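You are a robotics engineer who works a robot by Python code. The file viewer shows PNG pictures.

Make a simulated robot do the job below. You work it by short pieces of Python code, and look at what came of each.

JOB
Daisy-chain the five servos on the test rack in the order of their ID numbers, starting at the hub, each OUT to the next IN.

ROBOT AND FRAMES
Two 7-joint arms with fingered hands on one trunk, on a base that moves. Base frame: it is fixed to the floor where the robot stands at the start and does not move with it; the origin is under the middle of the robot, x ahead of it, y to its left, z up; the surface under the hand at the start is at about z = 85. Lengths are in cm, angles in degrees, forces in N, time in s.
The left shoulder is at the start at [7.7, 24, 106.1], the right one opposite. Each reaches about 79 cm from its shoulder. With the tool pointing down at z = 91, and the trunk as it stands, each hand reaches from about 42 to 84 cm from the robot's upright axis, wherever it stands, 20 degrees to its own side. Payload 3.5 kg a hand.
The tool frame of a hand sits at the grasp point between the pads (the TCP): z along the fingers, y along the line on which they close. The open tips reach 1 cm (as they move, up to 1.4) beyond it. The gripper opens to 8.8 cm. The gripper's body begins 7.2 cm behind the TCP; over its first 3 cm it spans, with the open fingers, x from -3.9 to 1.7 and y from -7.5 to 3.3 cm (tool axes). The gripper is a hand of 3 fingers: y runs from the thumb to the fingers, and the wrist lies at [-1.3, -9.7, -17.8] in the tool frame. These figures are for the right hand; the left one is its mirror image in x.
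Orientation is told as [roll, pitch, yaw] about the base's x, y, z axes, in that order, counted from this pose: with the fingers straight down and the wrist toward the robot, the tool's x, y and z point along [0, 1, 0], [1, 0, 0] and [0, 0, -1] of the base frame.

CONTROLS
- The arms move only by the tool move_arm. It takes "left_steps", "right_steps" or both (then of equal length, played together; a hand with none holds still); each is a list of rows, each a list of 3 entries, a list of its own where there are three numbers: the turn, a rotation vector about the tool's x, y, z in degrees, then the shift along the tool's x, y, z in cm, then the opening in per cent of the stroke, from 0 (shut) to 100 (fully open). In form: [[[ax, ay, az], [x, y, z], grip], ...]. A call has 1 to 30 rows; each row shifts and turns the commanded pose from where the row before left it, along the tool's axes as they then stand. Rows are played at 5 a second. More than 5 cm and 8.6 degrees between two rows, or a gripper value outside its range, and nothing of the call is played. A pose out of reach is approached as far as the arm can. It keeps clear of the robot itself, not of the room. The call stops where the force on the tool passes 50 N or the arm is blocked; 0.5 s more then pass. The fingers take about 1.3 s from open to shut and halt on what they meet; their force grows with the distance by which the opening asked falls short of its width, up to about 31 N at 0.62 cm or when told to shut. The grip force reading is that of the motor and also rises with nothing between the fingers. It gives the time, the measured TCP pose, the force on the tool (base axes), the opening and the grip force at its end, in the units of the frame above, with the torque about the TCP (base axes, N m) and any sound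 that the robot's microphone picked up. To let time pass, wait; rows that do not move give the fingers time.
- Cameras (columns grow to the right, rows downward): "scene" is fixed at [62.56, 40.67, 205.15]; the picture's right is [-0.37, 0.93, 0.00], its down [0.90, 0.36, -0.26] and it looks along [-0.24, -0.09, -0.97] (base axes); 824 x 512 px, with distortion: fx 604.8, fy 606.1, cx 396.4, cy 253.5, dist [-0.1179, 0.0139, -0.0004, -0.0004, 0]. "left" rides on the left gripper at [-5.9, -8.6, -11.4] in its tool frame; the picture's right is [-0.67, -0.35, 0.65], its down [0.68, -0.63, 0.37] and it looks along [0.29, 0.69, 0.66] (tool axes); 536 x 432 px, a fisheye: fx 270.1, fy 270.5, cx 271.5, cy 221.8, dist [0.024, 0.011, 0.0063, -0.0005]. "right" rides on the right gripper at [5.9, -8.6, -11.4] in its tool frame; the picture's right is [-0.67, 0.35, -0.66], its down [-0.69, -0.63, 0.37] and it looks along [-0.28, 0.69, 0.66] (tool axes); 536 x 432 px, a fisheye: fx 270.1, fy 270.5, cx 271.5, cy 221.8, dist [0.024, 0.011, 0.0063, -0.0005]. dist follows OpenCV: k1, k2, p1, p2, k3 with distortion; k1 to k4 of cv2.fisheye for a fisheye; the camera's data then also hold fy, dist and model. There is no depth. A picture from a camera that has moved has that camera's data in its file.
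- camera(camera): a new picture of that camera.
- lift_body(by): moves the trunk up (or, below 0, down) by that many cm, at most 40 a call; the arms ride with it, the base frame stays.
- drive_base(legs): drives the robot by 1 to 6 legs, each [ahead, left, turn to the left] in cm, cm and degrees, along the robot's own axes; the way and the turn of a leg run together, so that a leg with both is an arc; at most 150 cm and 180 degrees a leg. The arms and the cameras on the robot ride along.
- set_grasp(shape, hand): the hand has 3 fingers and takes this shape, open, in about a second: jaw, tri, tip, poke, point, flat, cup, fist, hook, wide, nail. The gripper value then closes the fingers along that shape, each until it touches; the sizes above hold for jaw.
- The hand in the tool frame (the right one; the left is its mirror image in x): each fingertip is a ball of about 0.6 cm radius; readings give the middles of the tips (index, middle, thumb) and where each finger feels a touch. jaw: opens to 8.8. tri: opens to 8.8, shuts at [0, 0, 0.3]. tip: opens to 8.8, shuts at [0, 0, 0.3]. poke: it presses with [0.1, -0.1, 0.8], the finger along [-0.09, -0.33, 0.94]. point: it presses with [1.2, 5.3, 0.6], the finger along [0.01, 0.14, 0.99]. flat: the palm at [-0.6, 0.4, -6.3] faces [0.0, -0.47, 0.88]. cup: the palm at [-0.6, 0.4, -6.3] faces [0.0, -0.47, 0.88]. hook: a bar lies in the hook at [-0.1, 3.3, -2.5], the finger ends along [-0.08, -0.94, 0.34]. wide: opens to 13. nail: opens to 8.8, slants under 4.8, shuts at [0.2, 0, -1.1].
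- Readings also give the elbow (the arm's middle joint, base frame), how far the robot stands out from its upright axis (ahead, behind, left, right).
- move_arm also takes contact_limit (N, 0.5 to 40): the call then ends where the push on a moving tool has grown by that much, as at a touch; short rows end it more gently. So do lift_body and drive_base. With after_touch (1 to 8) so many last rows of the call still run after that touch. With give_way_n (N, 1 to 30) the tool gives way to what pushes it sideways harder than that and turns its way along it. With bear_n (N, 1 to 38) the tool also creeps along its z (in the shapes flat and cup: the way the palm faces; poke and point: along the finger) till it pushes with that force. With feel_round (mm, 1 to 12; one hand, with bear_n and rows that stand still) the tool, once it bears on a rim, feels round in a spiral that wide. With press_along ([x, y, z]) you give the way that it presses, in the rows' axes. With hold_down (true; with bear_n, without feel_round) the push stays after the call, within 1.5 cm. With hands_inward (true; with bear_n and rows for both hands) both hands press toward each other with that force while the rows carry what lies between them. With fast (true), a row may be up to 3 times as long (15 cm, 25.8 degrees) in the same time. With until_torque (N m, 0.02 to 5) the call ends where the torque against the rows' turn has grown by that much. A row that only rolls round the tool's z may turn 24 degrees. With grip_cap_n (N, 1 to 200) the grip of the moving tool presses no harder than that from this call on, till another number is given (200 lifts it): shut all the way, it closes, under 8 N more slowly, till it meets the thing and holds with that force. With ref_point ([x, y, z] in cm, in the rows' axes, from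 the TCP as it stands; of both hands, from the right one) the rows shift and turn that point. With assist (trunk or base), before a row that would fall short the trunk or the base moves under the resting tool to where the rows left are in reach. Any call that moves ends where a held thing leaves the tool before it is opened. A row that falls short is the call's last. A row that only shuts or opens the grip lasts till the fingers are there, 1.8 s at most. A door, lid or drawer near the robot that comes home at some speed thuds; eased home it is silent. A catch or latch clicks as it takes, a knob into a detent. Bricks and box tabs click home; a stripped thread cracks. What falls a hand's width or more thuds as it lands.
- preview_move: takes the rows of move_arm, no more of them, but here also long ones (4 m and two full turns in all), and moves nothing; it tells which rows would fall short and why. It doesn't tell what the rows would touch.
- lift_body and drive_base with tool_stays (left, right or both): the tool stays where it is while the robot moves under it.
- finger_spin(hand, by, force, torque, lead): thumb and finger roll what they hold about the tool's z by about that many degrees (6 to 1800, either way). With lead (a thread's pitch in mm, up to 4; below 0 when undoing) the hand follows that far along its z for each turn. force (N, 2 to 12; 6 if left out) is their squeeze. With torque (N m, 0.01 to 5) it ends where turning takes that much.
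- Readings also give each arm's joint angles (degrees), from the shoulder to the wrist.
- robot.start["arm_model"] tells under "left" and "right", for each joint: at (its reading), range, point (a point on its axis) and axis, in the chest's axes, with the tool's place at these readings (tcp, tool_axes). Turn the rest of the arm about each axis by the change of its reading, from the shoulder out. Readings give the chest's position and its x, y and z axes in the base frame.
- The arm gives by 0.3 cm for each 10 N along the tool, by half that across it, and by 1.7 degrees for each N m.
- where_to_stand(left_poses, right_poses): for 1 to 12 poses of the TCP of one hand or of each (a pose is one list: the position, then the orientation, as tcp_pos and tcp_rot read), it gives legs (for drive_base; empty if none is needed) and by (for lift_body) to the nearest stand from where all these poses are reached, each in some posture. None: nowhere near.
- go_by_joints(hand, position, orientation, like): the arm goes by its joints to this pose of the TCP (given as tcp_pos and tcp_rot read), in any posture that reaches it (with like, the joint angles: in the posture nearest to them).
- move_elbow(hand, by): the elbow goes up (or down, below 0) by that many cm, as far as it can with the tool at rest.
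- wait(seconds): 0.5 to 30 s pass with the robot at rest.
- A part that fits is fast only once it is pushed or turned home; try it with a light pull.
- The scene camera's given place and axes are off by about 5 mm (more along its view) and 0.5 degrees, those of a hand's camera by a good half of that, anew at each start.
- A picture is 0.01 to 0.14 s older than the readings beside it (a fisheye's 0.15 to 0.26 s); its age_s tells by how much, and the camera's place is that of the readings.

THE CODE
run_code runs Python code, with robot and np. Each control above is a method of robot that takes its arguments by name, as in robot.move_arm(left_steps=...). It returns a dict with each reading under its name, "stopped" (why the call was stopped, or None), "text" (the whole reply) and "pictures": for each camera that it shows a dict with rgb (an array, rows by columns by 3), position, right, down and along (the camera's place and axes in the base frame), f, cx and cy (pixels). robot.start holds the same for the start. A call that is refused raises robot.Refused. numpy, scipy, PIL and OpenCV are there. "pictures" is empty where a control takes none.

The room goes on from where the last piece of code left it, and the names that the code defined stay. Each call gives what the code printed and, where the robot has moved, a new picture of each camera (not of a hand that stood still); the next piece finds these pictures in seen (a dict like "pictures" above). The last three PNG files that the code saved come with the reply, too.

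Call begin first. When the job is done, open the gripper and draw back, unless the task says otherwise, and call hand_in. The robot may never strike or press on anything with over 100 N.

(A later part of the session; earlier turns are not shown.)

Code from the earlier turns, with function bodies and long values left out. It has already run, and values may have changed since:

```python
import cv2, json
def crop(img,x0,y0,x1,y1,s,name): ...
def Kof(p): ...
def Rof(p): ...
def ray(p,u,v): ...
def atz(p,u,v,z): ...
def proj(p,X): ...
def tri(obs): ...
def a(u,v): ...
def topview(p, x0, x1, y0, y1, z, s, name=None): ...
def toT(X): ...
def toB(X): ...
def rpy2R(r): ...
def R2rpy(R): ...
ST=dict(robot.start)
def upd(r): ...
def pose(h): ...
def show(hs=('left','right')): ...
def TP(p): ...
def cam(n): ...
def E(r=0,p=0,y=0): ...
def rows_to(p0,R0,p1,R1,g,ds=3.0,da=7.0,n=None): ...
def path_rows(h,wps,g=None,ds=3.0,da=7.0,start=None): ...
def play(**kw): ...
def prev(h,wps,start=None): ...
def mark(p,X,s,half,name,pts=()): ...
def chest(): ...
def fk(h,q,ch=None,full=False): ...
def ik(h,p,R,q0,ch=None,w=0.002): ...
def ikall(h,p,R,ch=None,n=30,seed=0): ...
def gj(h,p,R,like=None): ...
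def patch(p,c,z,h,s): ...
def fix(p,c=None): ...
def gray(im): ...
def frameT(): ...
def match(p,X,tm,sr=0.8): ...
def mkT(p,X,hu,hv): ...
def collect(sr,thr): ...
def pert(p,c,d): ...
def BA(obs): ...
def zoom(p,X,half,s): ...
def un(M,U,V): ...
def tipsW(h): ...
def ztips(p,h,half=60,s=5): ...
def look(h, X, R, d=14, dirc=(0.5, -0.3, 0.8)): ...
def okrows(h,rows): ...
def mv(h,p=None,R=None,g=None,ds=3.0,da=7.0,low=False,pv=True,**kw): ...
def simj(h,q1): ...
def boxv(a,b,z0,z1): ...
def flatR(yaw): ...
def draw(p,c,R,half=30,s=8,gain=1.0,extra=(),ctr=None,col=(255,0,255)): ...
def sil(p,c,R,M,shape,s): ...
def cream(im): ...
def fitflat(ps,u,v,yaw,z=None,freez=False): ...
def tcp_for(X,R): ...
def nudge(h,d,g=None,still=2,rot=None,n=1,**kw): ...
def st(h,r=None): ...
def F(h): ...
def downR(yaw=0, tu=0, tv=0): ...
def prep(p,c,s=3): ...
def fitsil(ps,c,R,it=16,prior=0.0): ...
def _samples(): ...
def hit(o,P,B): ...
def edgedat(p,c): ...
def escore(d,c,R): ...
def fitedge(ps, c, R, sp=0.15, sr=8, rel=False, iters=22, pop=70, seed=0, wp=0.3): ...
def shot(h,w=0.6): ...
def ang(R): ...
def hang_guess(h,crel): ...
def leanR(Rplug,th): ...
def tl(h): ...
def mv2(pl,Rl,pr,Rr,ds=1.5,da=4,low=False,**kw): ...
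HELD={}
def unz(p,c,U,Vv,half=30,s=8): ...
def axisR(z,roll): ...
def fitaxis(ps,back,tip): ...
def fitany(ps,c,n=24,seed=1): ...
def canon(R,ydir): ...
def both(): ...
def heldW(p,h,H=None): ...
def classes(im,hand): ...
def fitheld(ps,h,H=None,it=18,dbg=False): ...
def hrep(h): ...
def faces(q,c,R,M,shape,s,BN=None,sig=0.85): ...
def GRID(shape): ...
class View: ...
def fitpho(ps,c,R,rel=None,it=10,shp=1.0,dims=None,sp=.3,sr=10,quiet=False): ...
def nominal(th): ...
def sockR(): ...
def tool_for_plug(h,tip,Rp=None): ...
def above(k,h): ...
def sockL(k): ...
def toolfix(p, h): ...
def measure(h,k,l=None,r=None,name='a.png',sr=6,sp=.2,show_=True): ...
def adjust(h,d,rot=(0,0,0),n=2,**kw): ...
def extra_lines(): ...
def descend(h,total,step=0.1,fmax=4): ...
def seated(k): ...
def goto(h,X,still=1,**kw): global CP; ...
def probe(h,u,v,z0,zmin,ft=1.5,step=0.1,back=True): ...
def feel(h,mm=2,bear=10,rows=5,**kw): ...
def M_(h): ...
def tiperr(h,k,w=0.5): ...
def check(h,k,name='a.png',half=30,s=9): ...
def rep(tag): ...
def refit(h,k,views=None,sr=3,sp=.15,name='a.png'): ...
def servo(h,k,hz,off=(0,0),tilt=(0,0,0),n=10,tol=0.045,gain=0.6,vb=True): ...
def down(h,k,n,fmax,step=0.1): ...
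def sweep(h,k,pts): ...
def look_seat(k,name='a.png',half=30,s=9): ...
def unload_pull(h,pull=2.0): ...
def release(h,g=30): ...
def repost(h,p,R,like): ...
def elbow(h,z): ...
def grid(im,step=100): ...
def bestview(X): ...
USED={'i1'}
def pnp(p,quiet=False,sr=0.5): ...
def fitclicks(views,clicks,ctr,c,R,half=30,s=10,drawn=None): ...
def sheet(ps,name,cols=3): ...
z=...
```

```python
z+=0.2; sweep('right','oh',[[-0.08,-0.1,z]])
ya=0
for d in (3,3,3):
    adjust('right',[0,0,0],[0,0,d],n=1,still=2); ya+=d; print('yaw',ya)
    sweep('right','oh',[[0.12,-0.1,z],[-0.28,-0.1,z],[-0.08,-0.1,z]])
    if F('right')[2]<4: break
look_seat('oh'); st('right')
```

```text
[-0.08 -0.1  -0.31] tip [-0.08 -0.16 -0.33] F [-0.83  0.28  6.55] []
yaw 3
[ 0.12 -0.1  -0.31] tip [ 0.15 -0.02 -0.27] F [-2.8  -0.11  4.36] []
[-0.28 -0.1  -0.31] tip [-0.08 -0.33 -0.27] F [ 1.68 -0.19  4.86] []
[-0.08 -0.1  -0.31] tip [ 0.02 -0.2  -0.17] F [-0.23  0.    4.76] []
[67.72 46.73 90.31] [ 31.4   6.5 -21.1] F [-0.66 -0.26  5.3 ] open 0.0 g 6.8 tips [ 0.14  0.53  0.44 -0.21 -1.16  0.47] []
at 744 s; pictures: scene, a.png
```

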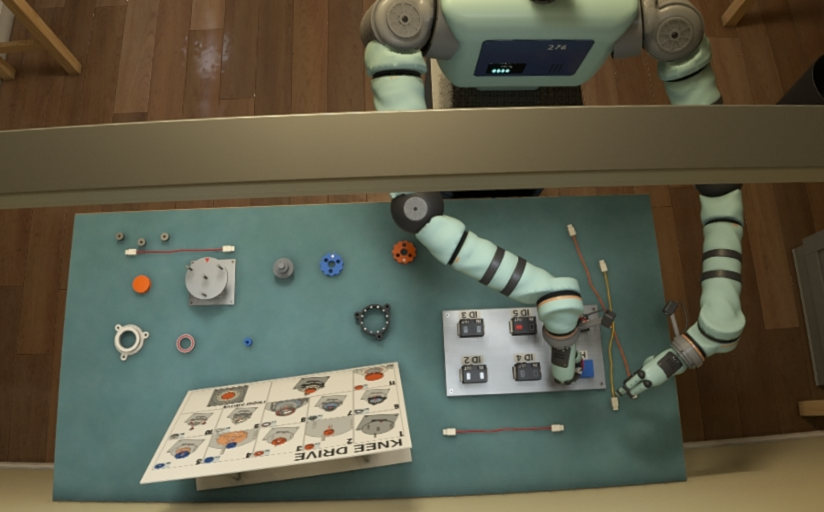

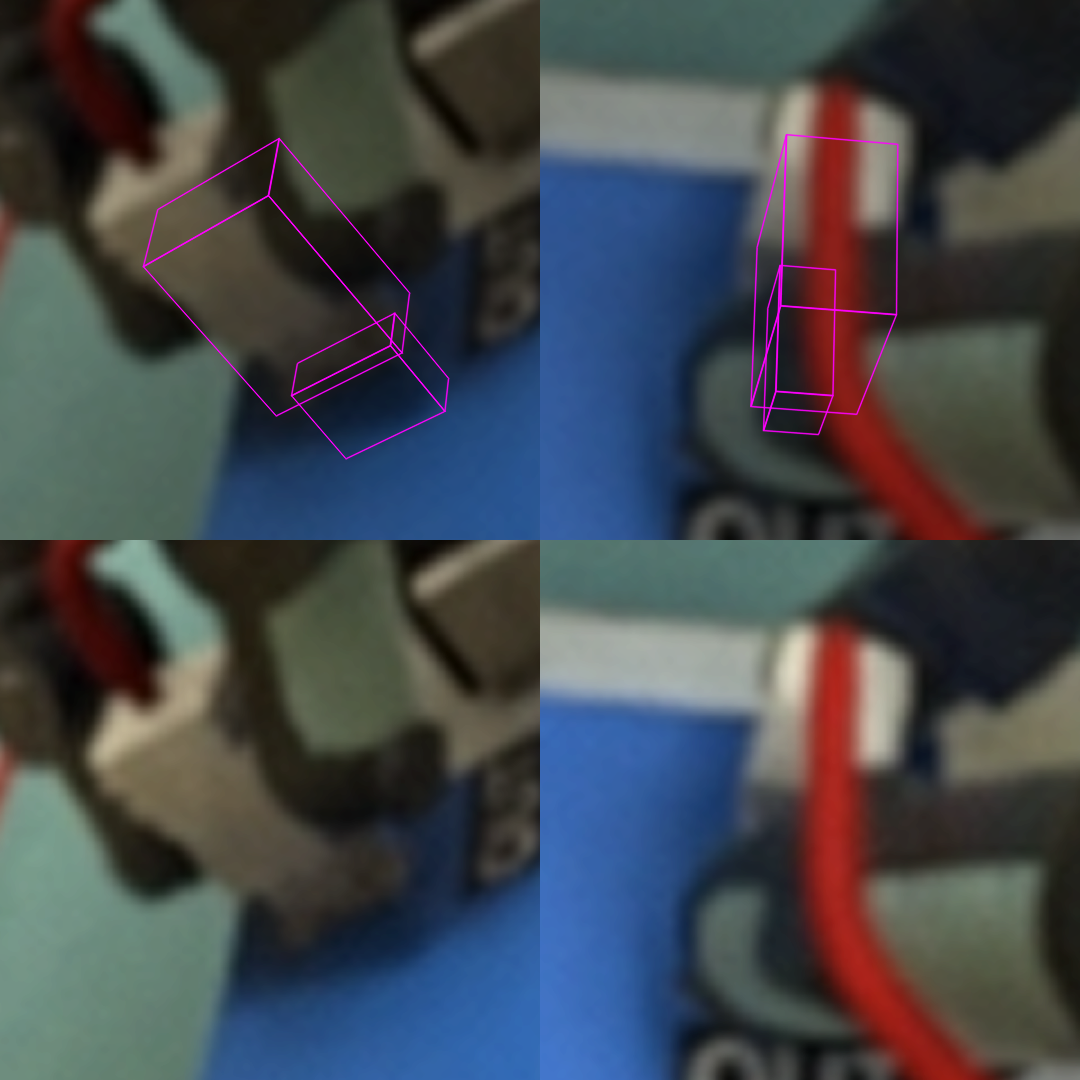

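```python
def sweep(h,k,pts,vis=True):
    for X in pts:
        goto(h,X,still=4); f=F(h); x=extra_lines(); m=M_(h)
        e=tiperr(h,k,0)[0] if vis else pose(h)[0]; print(np.round(X,2),'tip',e,'F',f,x)
    return f
adjust('right',[0,0,0],[0,-3,0],n=1,still=2)
for d in (3,3,3):
    adjust('right',[0,0,0],[0,0,d],n=1,still=2); ya+=d; print('yaw',ya)
    f=sweep('right','oh',[[0.12,-0.13,z],[-0.3,-0.13,z],[-0.1,-0.13,z]])
    if f[2]<3.6: break
look_seat('oh'); st('right')
```

```text
yaw 6
[ 0.12 -0.13 -0.31] tip [ 0.23 -0.09 -0.35] F [-2.2   0.15  4.35] []
[-0.3  -0.13 -0.31] tip [-0.22 -0.44 -0.33] F [ 2.71 -0.18  4.52] []
[-0.1  -0.13 -0.31] tip [-0.04 -0.26 -0.42] F [ 0.2  -0.17  4.24] []
yaw 9
[ 0.12 -0.13 -0.31] tip [ 0.27 -0.06 -0.11] F [-2.77  0.33  3.73] []
[-0.3  -0.13 -0.31] tip [-0.07 -0.2  -0.34] F [3.66 0.79 4.53] []
[-0.1  -0.13 -0.31] tip [ 0.01 -0.2  -0.35] F [ 1.15 -0.32  3.96] []
yaw 12
[ 0.12 -0.13 -0.31] tip [-0.04 -0.28 -0.44] F [-1.97 -0.13  2.09] []
[-0.3  -0.13 -0.31] tip [-0.08  0.05 -0.33] F [3.93 0.7  2.94] []
[-0.1  -0.13 -0.31] tip [-0.07 -0.24 -0.33] F [0.12 0.32 3.68] []
[67.51 46.76 90.26] [ 32.7   3.5 -12. ] F [-0.84  0.58  3.6 ] open 0.0 g 6.0 tips [ 0.14  0.58  0.38 -0.26 -1.2   0.37] []
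at 758 s; pictures: scene, right, a.png
```

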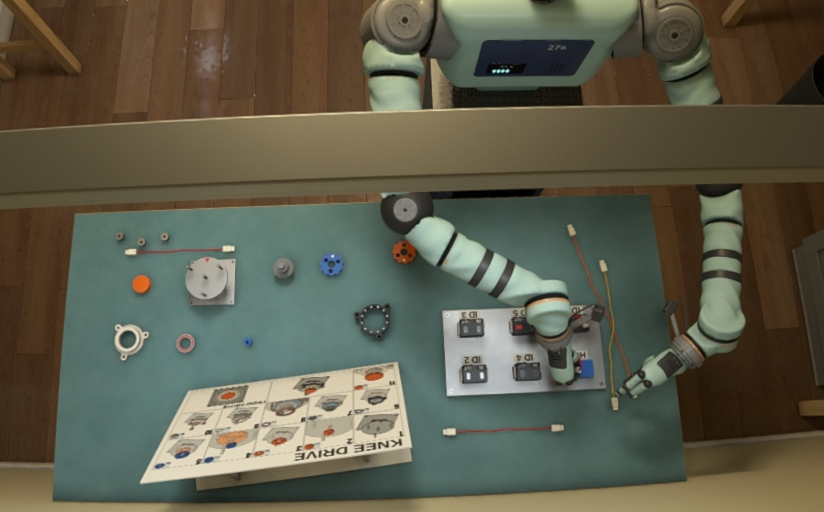

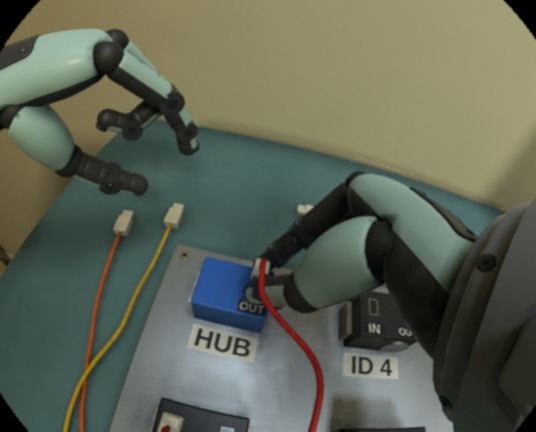

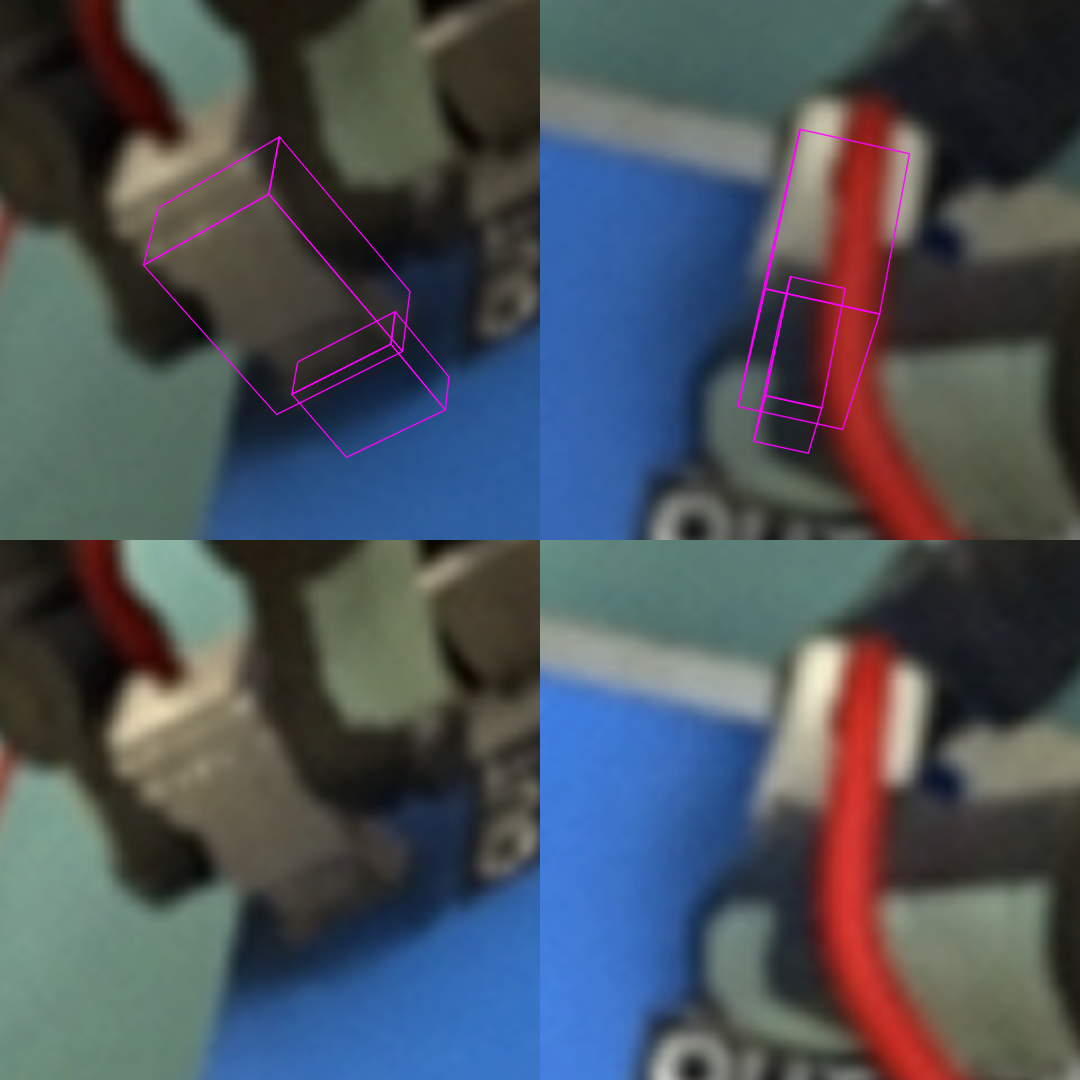

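```python
for i in range(8):
    z-=0.08; f=sweep('right','oh',[[(0.05 if i%2==0 else -0.25),-0.13,z]])
    if f[2]>7.5: break
sweep('right','oh',[[-0.1,-0.13,z]])
look_seat('oh'); st('right')
```

```text
[ 0.05 -0.13 -0.39] tip [ 0.08 -0.1  -0.28] F [-1.33 -0.06  3.9 ] []
[-0.25 -0.13 -0.47] tip [ 0.   -0.39 -0.5 ] F [2.66 0.44 5.04] []
[ 0.05 -0.13 -0.55] tip [-0.1  -0.24 -0.44] F [-1.7  -0.11  6.22] []
[-0.25 -0.13 -0.63] tip [ 0.06 -0.21 -0.53] F [3.28 0.43 7.07] []
[ 0.05 -0.13 -0.71] tip [ 0.08 -0.37 -0.56] F [-0.57 -0.13  8.08] []
[-0.1  -0.13 -0.71] tip [ 0.03 -0.4  -0.57] F [ 0.89 -0.24  7.31] []
[67.6  46.62 89.95] [ 32.8   3.5 -12. ] F [1.75 0.   6.8 ] open 0.0 g 6.9 tips [ 0.14  0.58  0.38 -0.06 -1.28  0.39] []
at 765 s; pictures: scene, a.png
```

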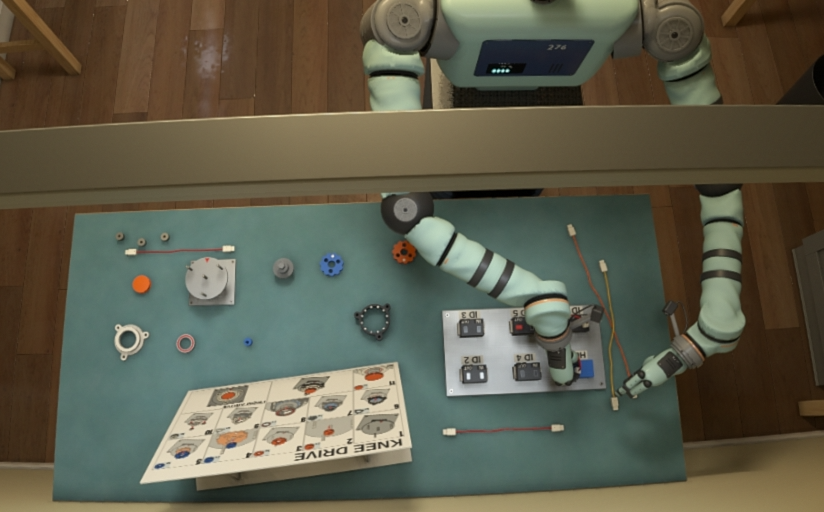

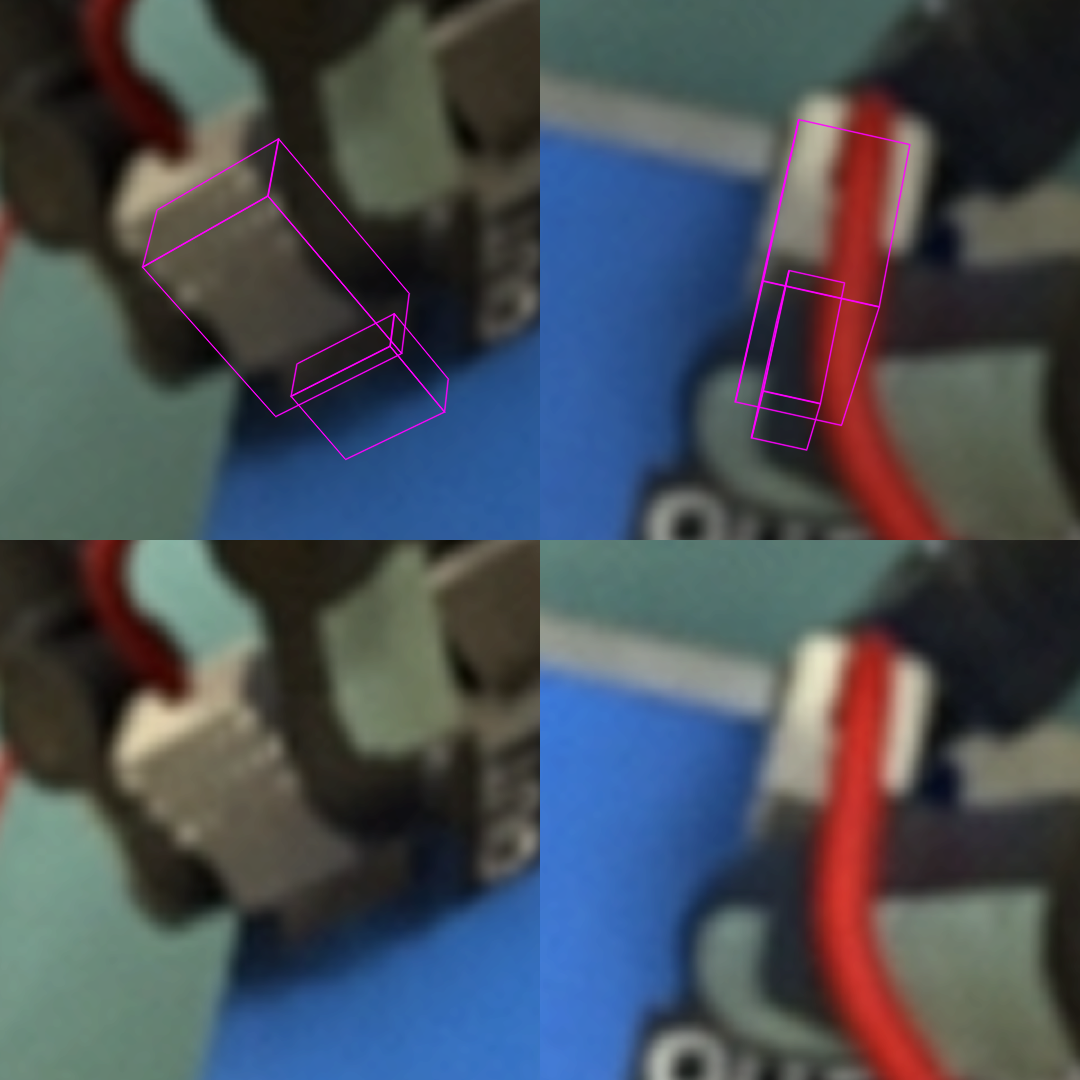

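```python
for i in range(8):
    z+=0.1; f=sweep('right','oh',[[-0.05,-0.1,z]],vis=False)
    if f[2]<0.3: break
look_seat('oh'); st('right')
```

```text
[-0.05 -0.1  -0.61] tip [67.62 46.66 89.97] F [-0.03 -0.11  5.49] []
[-0.05 -0.1  -0.51] tip [67.58 46.78 89.95] F [ 1.08 -0.62  3.91] []
[-0.05 -0.1  -0.41] tip [67.59 46.76 89.95] F [0.73 0.09 2.86] []
[-0.05 -0.1  -0.31] tip [67.56 46.76 89.99] F [1.4  0.09 1.05] []
[-0.05 -0.1  -0.21] tip [67.59 46.76 90.09] F [0.28 0.13 0.02] []
[67.59 46.76 90.09] [ 32.5   3.6 -12. ] F [ 0.92  0.36 -0.4 ] open 0.0 g 6.6 tips [ 0.14  0.58  0.38 -0.26 -1.2   0.33] []
at 771 s; pictures: scene, a.png
```

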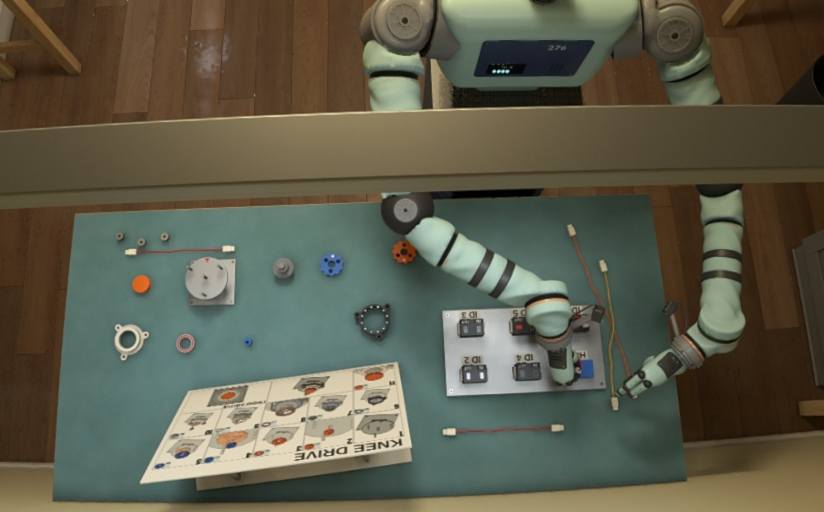

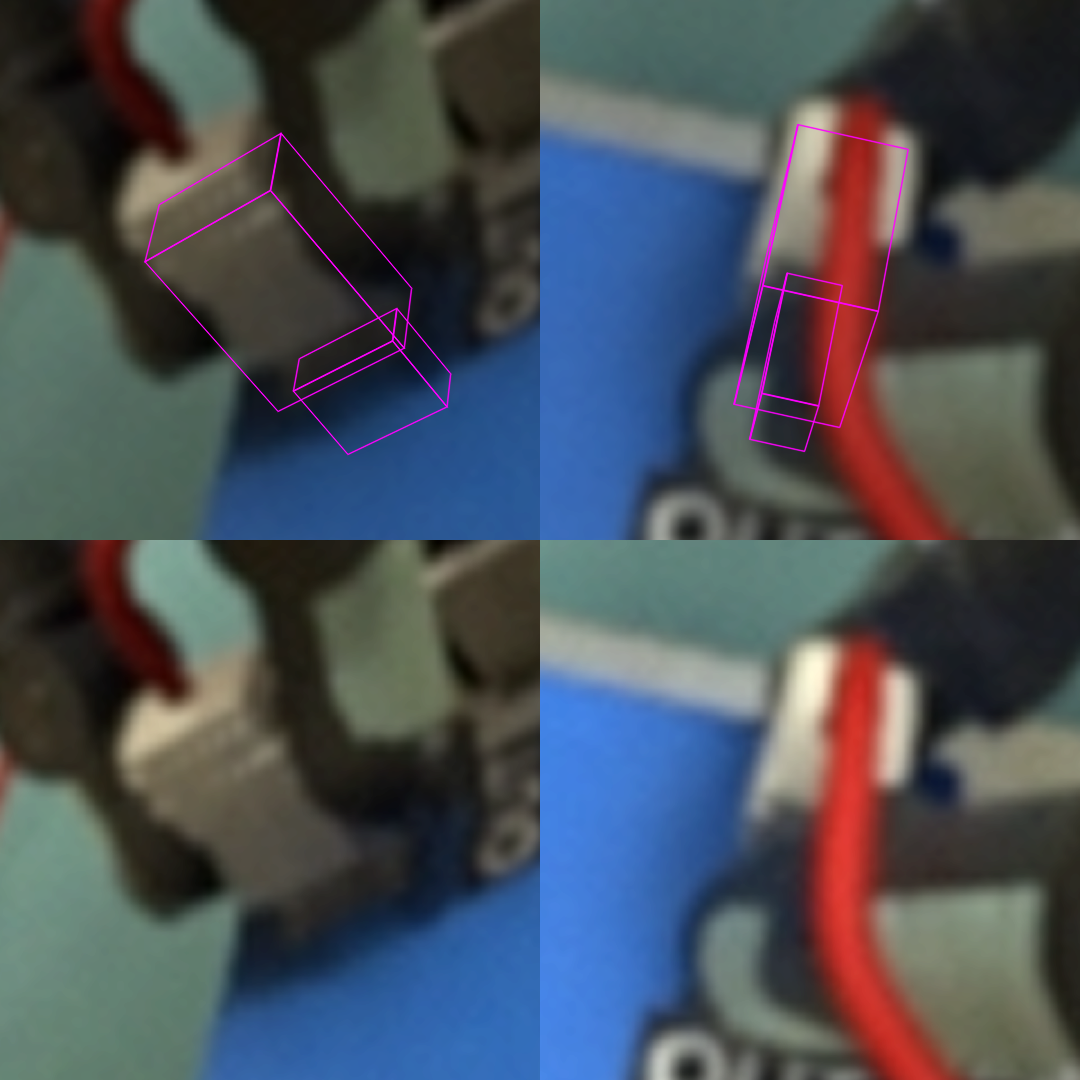

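```python
PINH={'right':np.array([-.16,-.09,.3]),'left':np.array([-.13,-.08,.35])}
nudge('right',[0,0,0],g=29,still=2)
def regrasp_pose(h,k,hgt,lean):
    Q=leanR(sockR(),lean); return above(k,hgt)-Q@PINH[h],Q
def pinch_servo(h,X,n=6,tol=0.07):
    for i in range(n):
        q=pnp(shot(h,0.5),True); t,Q=toolfix(q,h); d=X-(t+Q@PINH[h]); print('pinch err',-d)
        if abs(d).max()<tol: break
        nudge(h,np.where(abs(d)>0.35,d*.85,d*.6),still=1)
p,Q=regrasp_pose('right','oh',1.6,22); mv('right',p,Q,ds=0.3,da=3,low=True)
pinch_servo('right',above('oh',1.6))
look_seat('oh')
```

```text
pinch err [0.05 0.1  0.12]
pinch err [-0.02  0.07  0.02]
at 777 s; pictures: scene, right, a.png
```

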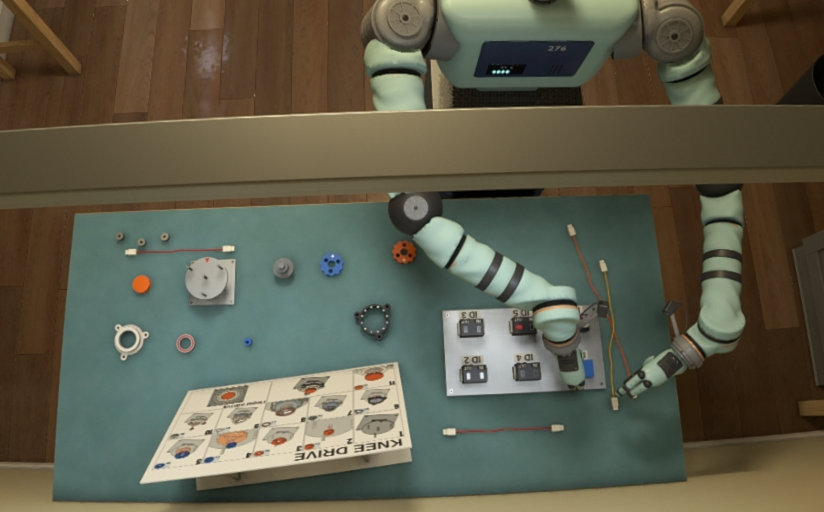

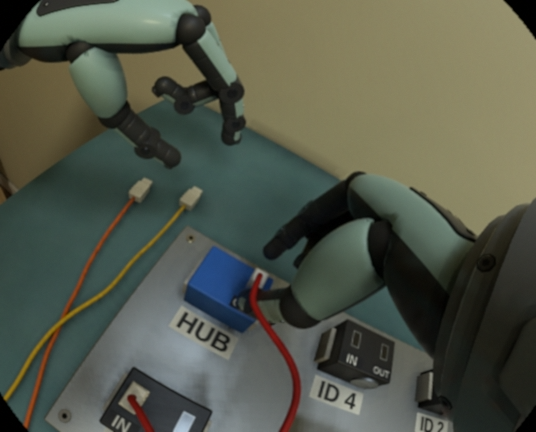

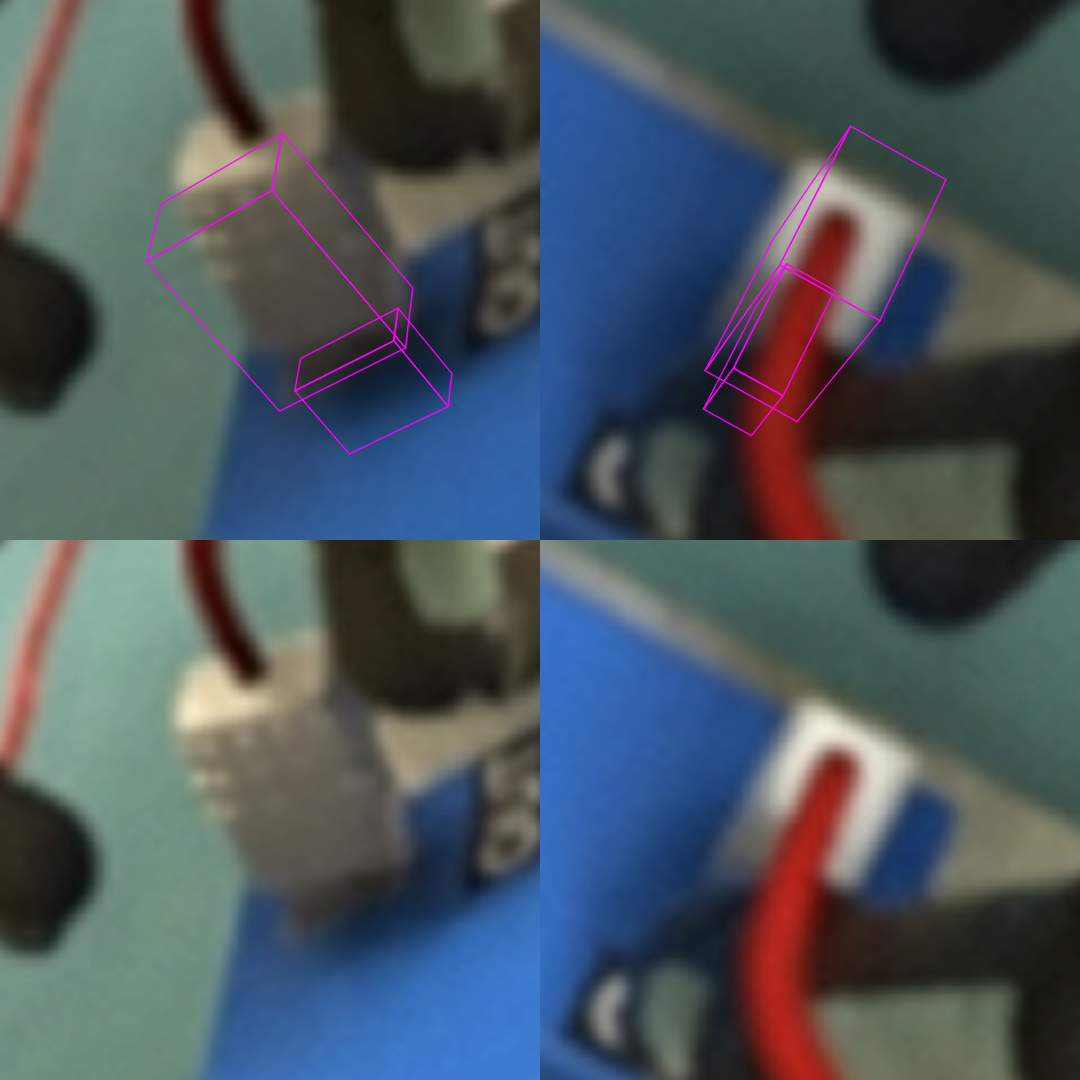

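```python
nudge('right',[0,0,0],g=0,still=4,grip_cap_n=7); st('right')
CP=np.zeros(3); sweep('right','oh',[[0.1,0,-0.1]],vis=False)
look_seat('oh'); st('right')
```

```text
[67.42 47.03 90.57] [22.   0.1  0.7] F [-0.02  0.06  0.1 ] open 0.8 g 6.9 tips [ 0.22  0.76  0.35 -0.02 -1.34  0.22] ['right_touch: [[0.16, 0.4, 0.42], -, [0.11, -0.88, 0.1]]']
[ 0.1  0.  -0.1] tip [67.46 47.   90.52] F [-0.12 -0.27  1.94] []
[67.46 47.   90.52] [22.   0.1  0.7] F [-0.86  0.27  2.2 ] open 0.82 g 7.5 tips [ 0.22  0.76  0.35 -0.02 -1.34  0.22] []
at 781 s; pictures: scene, right, a.png
```

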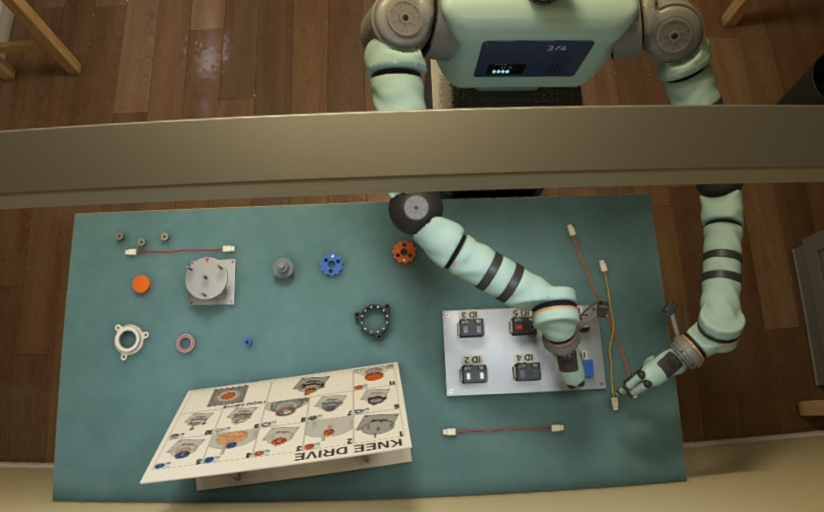

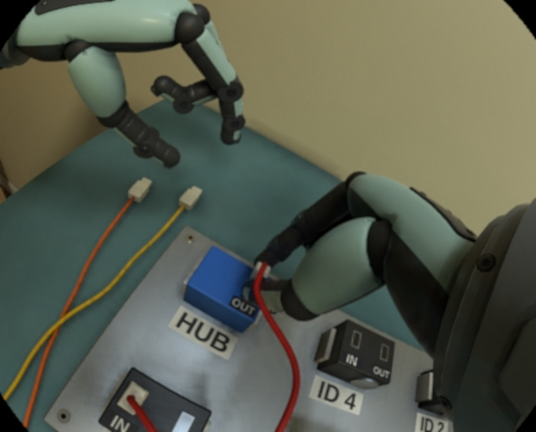

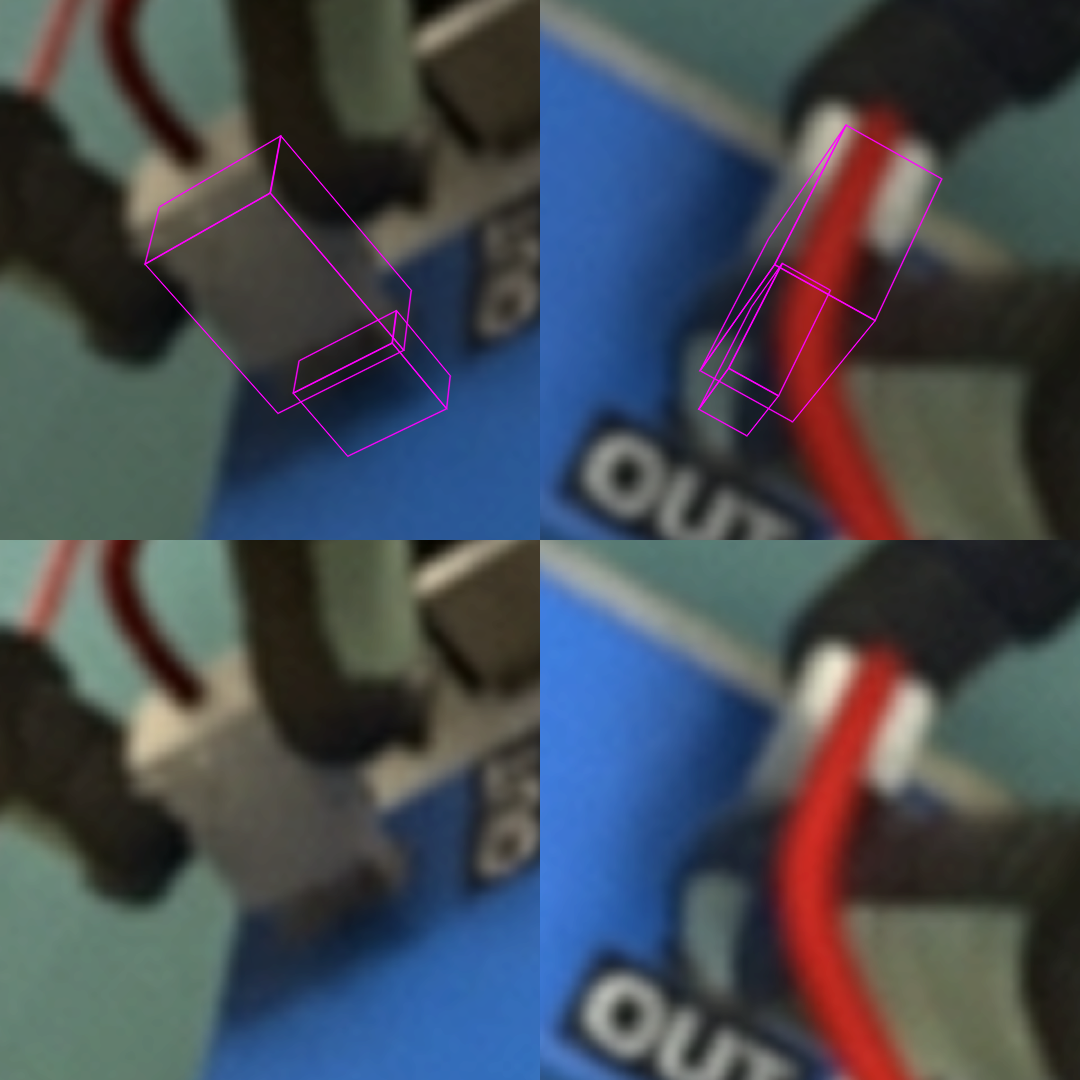

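```python
def heard(): return [l for l in ST['text'].split('\n') if l.startswith('heard')]
def push_home(h,fmax=15,n=16,amp=0.08,grip=12):
    nudge(h,[0,0,0],still=1,grip_cap_n=grip); sg=1; snapped=False
    for i in range(n):
        f=F(h); lat=np.clip(f[:2]*0.02,-.05,.05)*[1,0.5]
        r=nudge(h,[lat[0]+sg*amp*(1 if i==0 else 2),lat[1],-0.13],still=3); sg=-sg; f=F(h); print(i,pose(h)[0],f,extra_lines())
        if heard(): snapped=True; break
        if f[2]>fmax or r['stopped']: break
    if snapped: nudge(h,[0,0,-.1],still=3); print(F(h),extra_lines())
    return snapped
print(push_home('right')); look_seat('oh'); st('right')
```

```text
0 [67.6  46.97 90.32] [-0.37  0.55  3.88] []
1 [67.52 46.99 90.49] [0.33 0.89 5.94] []
2 [67.66 46.95 90.36] [-0.59  0.5   7.8 ] []
3 [67.64 46.99 90.32] [1.56 0.52 8.12] []
4 [67.67 46.99 90.22] [-1.07  0.61  9.49] []
5 [67.65 47.04 90.02] [1.37 0.01 6.78] ['heard: snap']
[ 2.47 -0.04  7.9 ] []
True
[67.64 47.04 89.98] [22.1  0.1  0.7] F [2.22 0.34 8.3 ] open 0.79 g 11.6 tips [ 0.18  0.78  0.31  0.17 -1.21  0.15] []
at 788 s; pictures: scene, right, a.png
```

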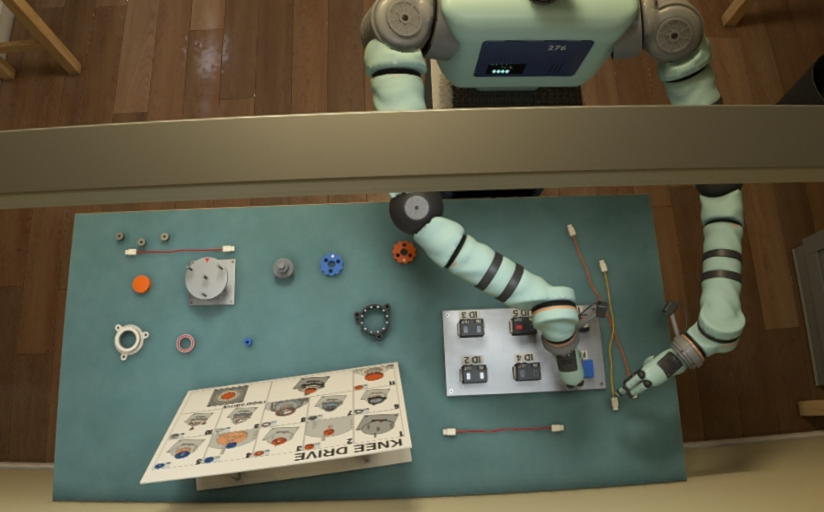

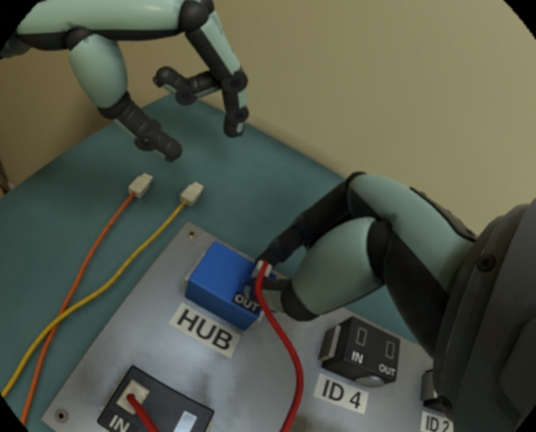

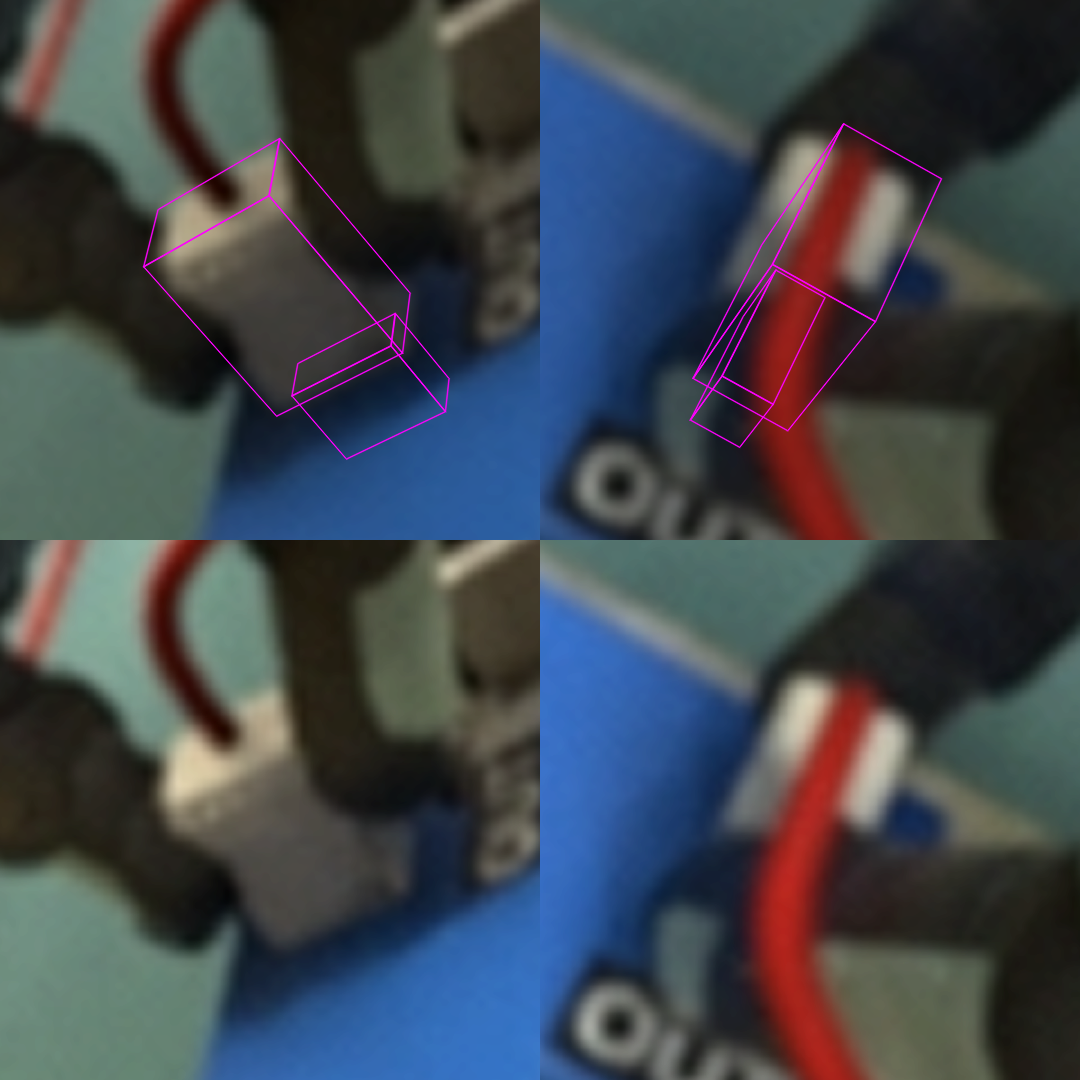

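```python
unload_pull('right',1.5); release('right'); USED.add('oh')
mv('right',pose('right')[0]+[0,-3,5]); look_seat('oh')
mv('left',[62,62,100],E(0,0,-20)); mv('right',[56,30,104],E(10,0,10)); show()
```

```text
[ 0.32 -0.15  7.38] []; [ 0.16 -0.36  5.27] []; [ 0.03 -0.75  3.5 ] []; [-0.39 -0.5   1.73] []; [-0.89 -0.32 -0.1 ] []; [-0.05  0.    0.12] []; [ 0.3  -0.73  0.19] []; [ 0.22  0.16 -0.11] []; [ 0.69  0.26 -1.56] []; 
left [ 61.87  62.11 100.15] [  0.1   0.1 -19.9] F [-0.45 -0.02 -0.3 ] open 2.51 g 0.0 J [60.6, 68.4, -49.4, 101.4, 87.3, -70.9, 47.2]
right [ 56.19  29.59 103.94] [10.1 -0.2 10.2] F [0.91 0.58 0.2 ] open 2.93 g 0.1 J [82.6, 56.4, -67.8, 115.2, 82.0, -80.5, 98.4]
stopped None base [ 6.38 36.66] 23.7 clock 807.1
at 807 s; pictures: scene, right, left, a.png
```

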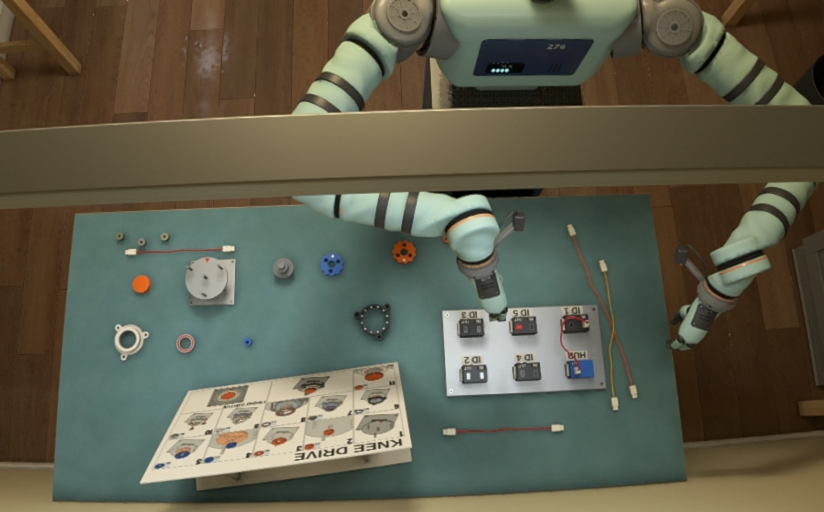

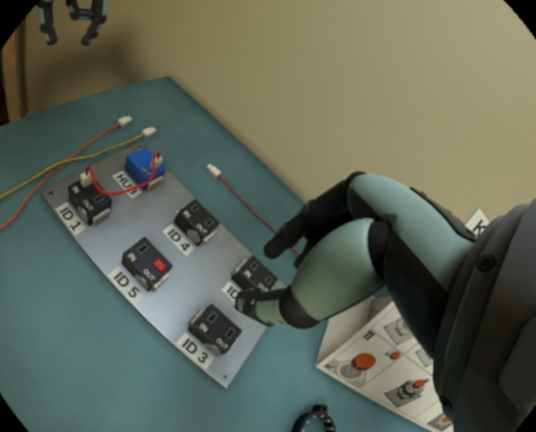

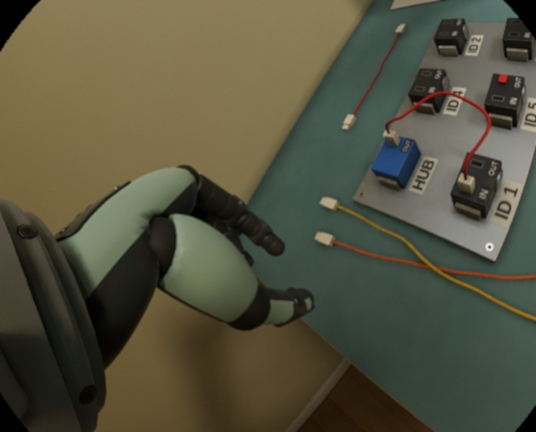

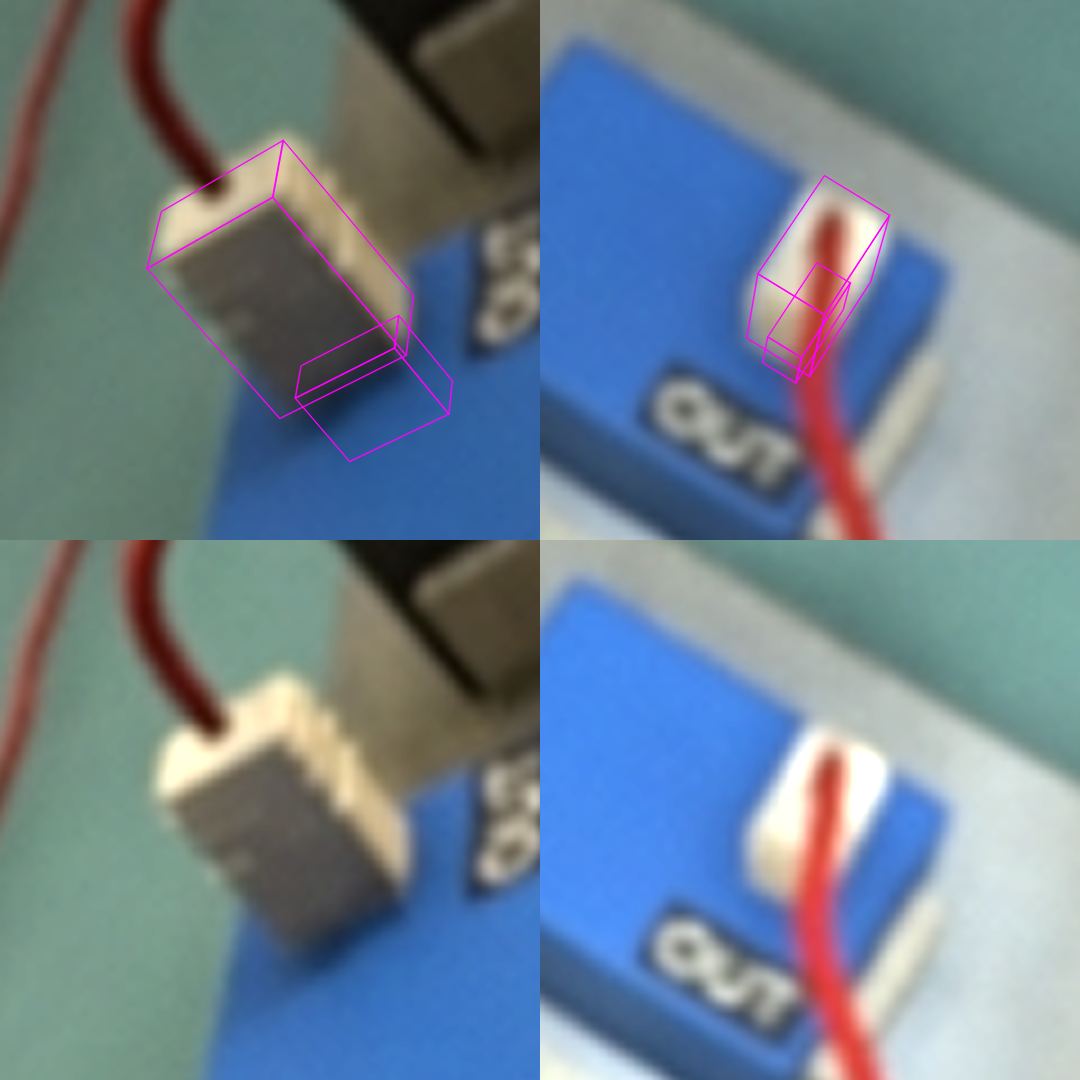

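```python
def cmask(p,col):
    hsv=cv2.cvtColor(cv2.GaussianBlur(p['rgb'],(0,0),.6),cv2.COLOR_RGB2HSV); h,s,v=[hsv[...,i].astype(int) for i in range(3)]
    if col=='red': m=((h<6)|(h>170))&(s>110)&(v>35)
    elif col=='orange': m=(h>=6)&(h<15)&(s>130)&(v>50)
    else: m=(h>=17)&(h<30)&(s>165)&(v>60)
    return cv2.dilate(m.astype(np.uint8),np.ones((3,3),np.uint8))>0
def carve(ps,col,box,res=0.25,miss=0):
    g=np.stack(np.meshgrid(*[np.arange(a,b,res) for a,b in box],indexing='ij'),-1).reshape(-1,3); bad=np.zeros(len(g),int)
    for p in ps:
        q=fix(p); m=cmask(q,col); uv=np.round(proj(q,g)).astype(int); H,W=m.shape
        ok=(uv[:,0]>=0)&(uv[:,0]<W)&(uv[:,1]>=0)&(uv[:,1]<H); hitm=np.zeros(len(g),bool); hitm[ok]=m[uv[ok,1],uv[ok,0]]
        bad+=~hitm; k=bad<=miss; g=g[k]; bad=bad[k]
    return g
def thin(P,start,r=1.2):
    out=[]; P=P.copy(); cur=np.array(start,float)
    while len(P):
        d=np.linalg.norm(P-cur,axis=1)
        if d.min()>3.5: break
        c0=P[d.argmin()]; k=np.linalg.norm(P-c0,axis=1)<r; cur=P[k].mean(0); out.append(cur); P=P[~k]
    return np.array(out)
C1=shot('left'); C2=shot('right',0); mv('left',[55,58,98],E(-20,0,10)); C3=shot('left')
P=carve([C1,C2,C3],'red',[(52,72),(36,56),(89.5,100)]); print(thin(P,above('i1',1.7)))
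```

```text
[[58.53 48.84 91.1 ]
 [58.23 48.05 91.79]
 [57.65 47.75 92.74]
 [57.25 46.92 93.2 ]
 [57.37 46.07 92.57]
 [57.68 45.27 92.09]
 [58.06 44.31 92.83]
 [59.6  43.67 92.98]
 [60.86 43.37 93.03]
 [62.01 43.29 93.05]
 [63.1  43.69 92.95]
 [63.92 44.56 92.91]
 [64.69 45.3  92.52]
 [65.56 46.07 92.29]
 [66.6  46.5  91.88]]
at 810 s; pictures: scene, left
```

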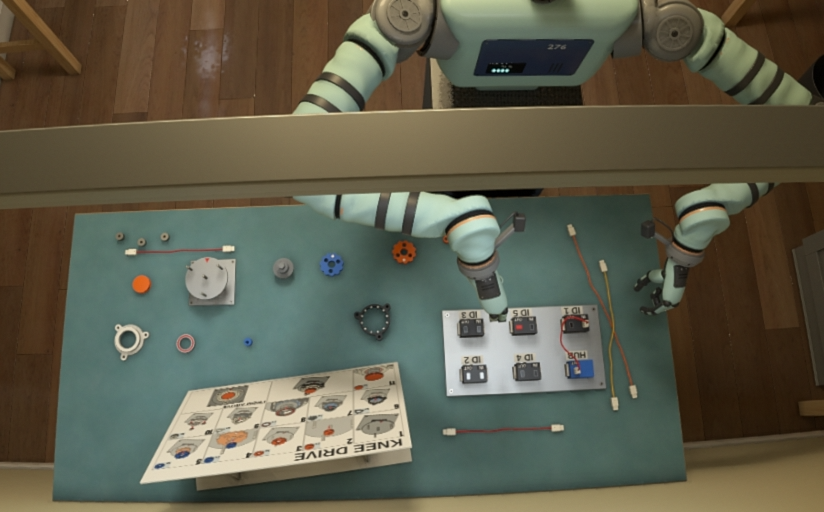

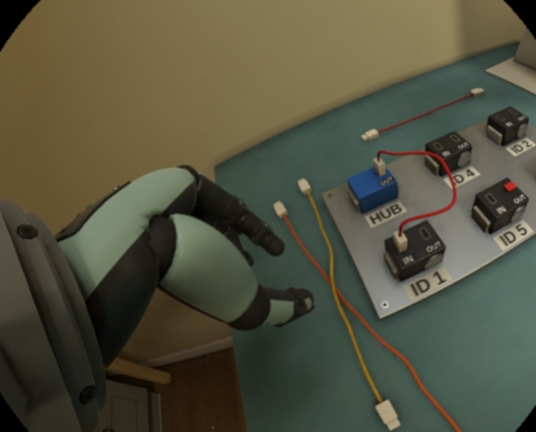

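```python
mv('right',[56,27,100],E(20,0,20))
Rc=E(0,0,-80)
mv('left',[60,50,101],E(0,0,-50),g=35); mv('left',[61.8,43.3,97],Rc)
r=mv('left',[61.8,43.3,91.0],Rc,ds=0.6,contact_limit=4); st('left')
nudge('left',[0,0,0],g=1,still=2,grip_cap_n=3); st('left'); print(ST['left_joint angles'])
```

```text
[61.87 43.45 90.87] [  0.1  -0.2 -79.9] F [-0.9   0.18 -0.6 ] open 2.85 g 0.1 tips [ 0.03  2.18  0.4  -0.01 -2.24  0.28] []
[61.88 43.46 90.87] [  0.1  -0.2 -79.9] F [0.12 0.25 0.2 ] open 0.0 g 3.1 tips [-0.11  0.44  0.35  0.04 -0.28  0.43] []
[64.4, 35.1, -51.5, 72.0, 110.3, -74.8, -21.6]
at 821 s; pictures: scene, right, left
```

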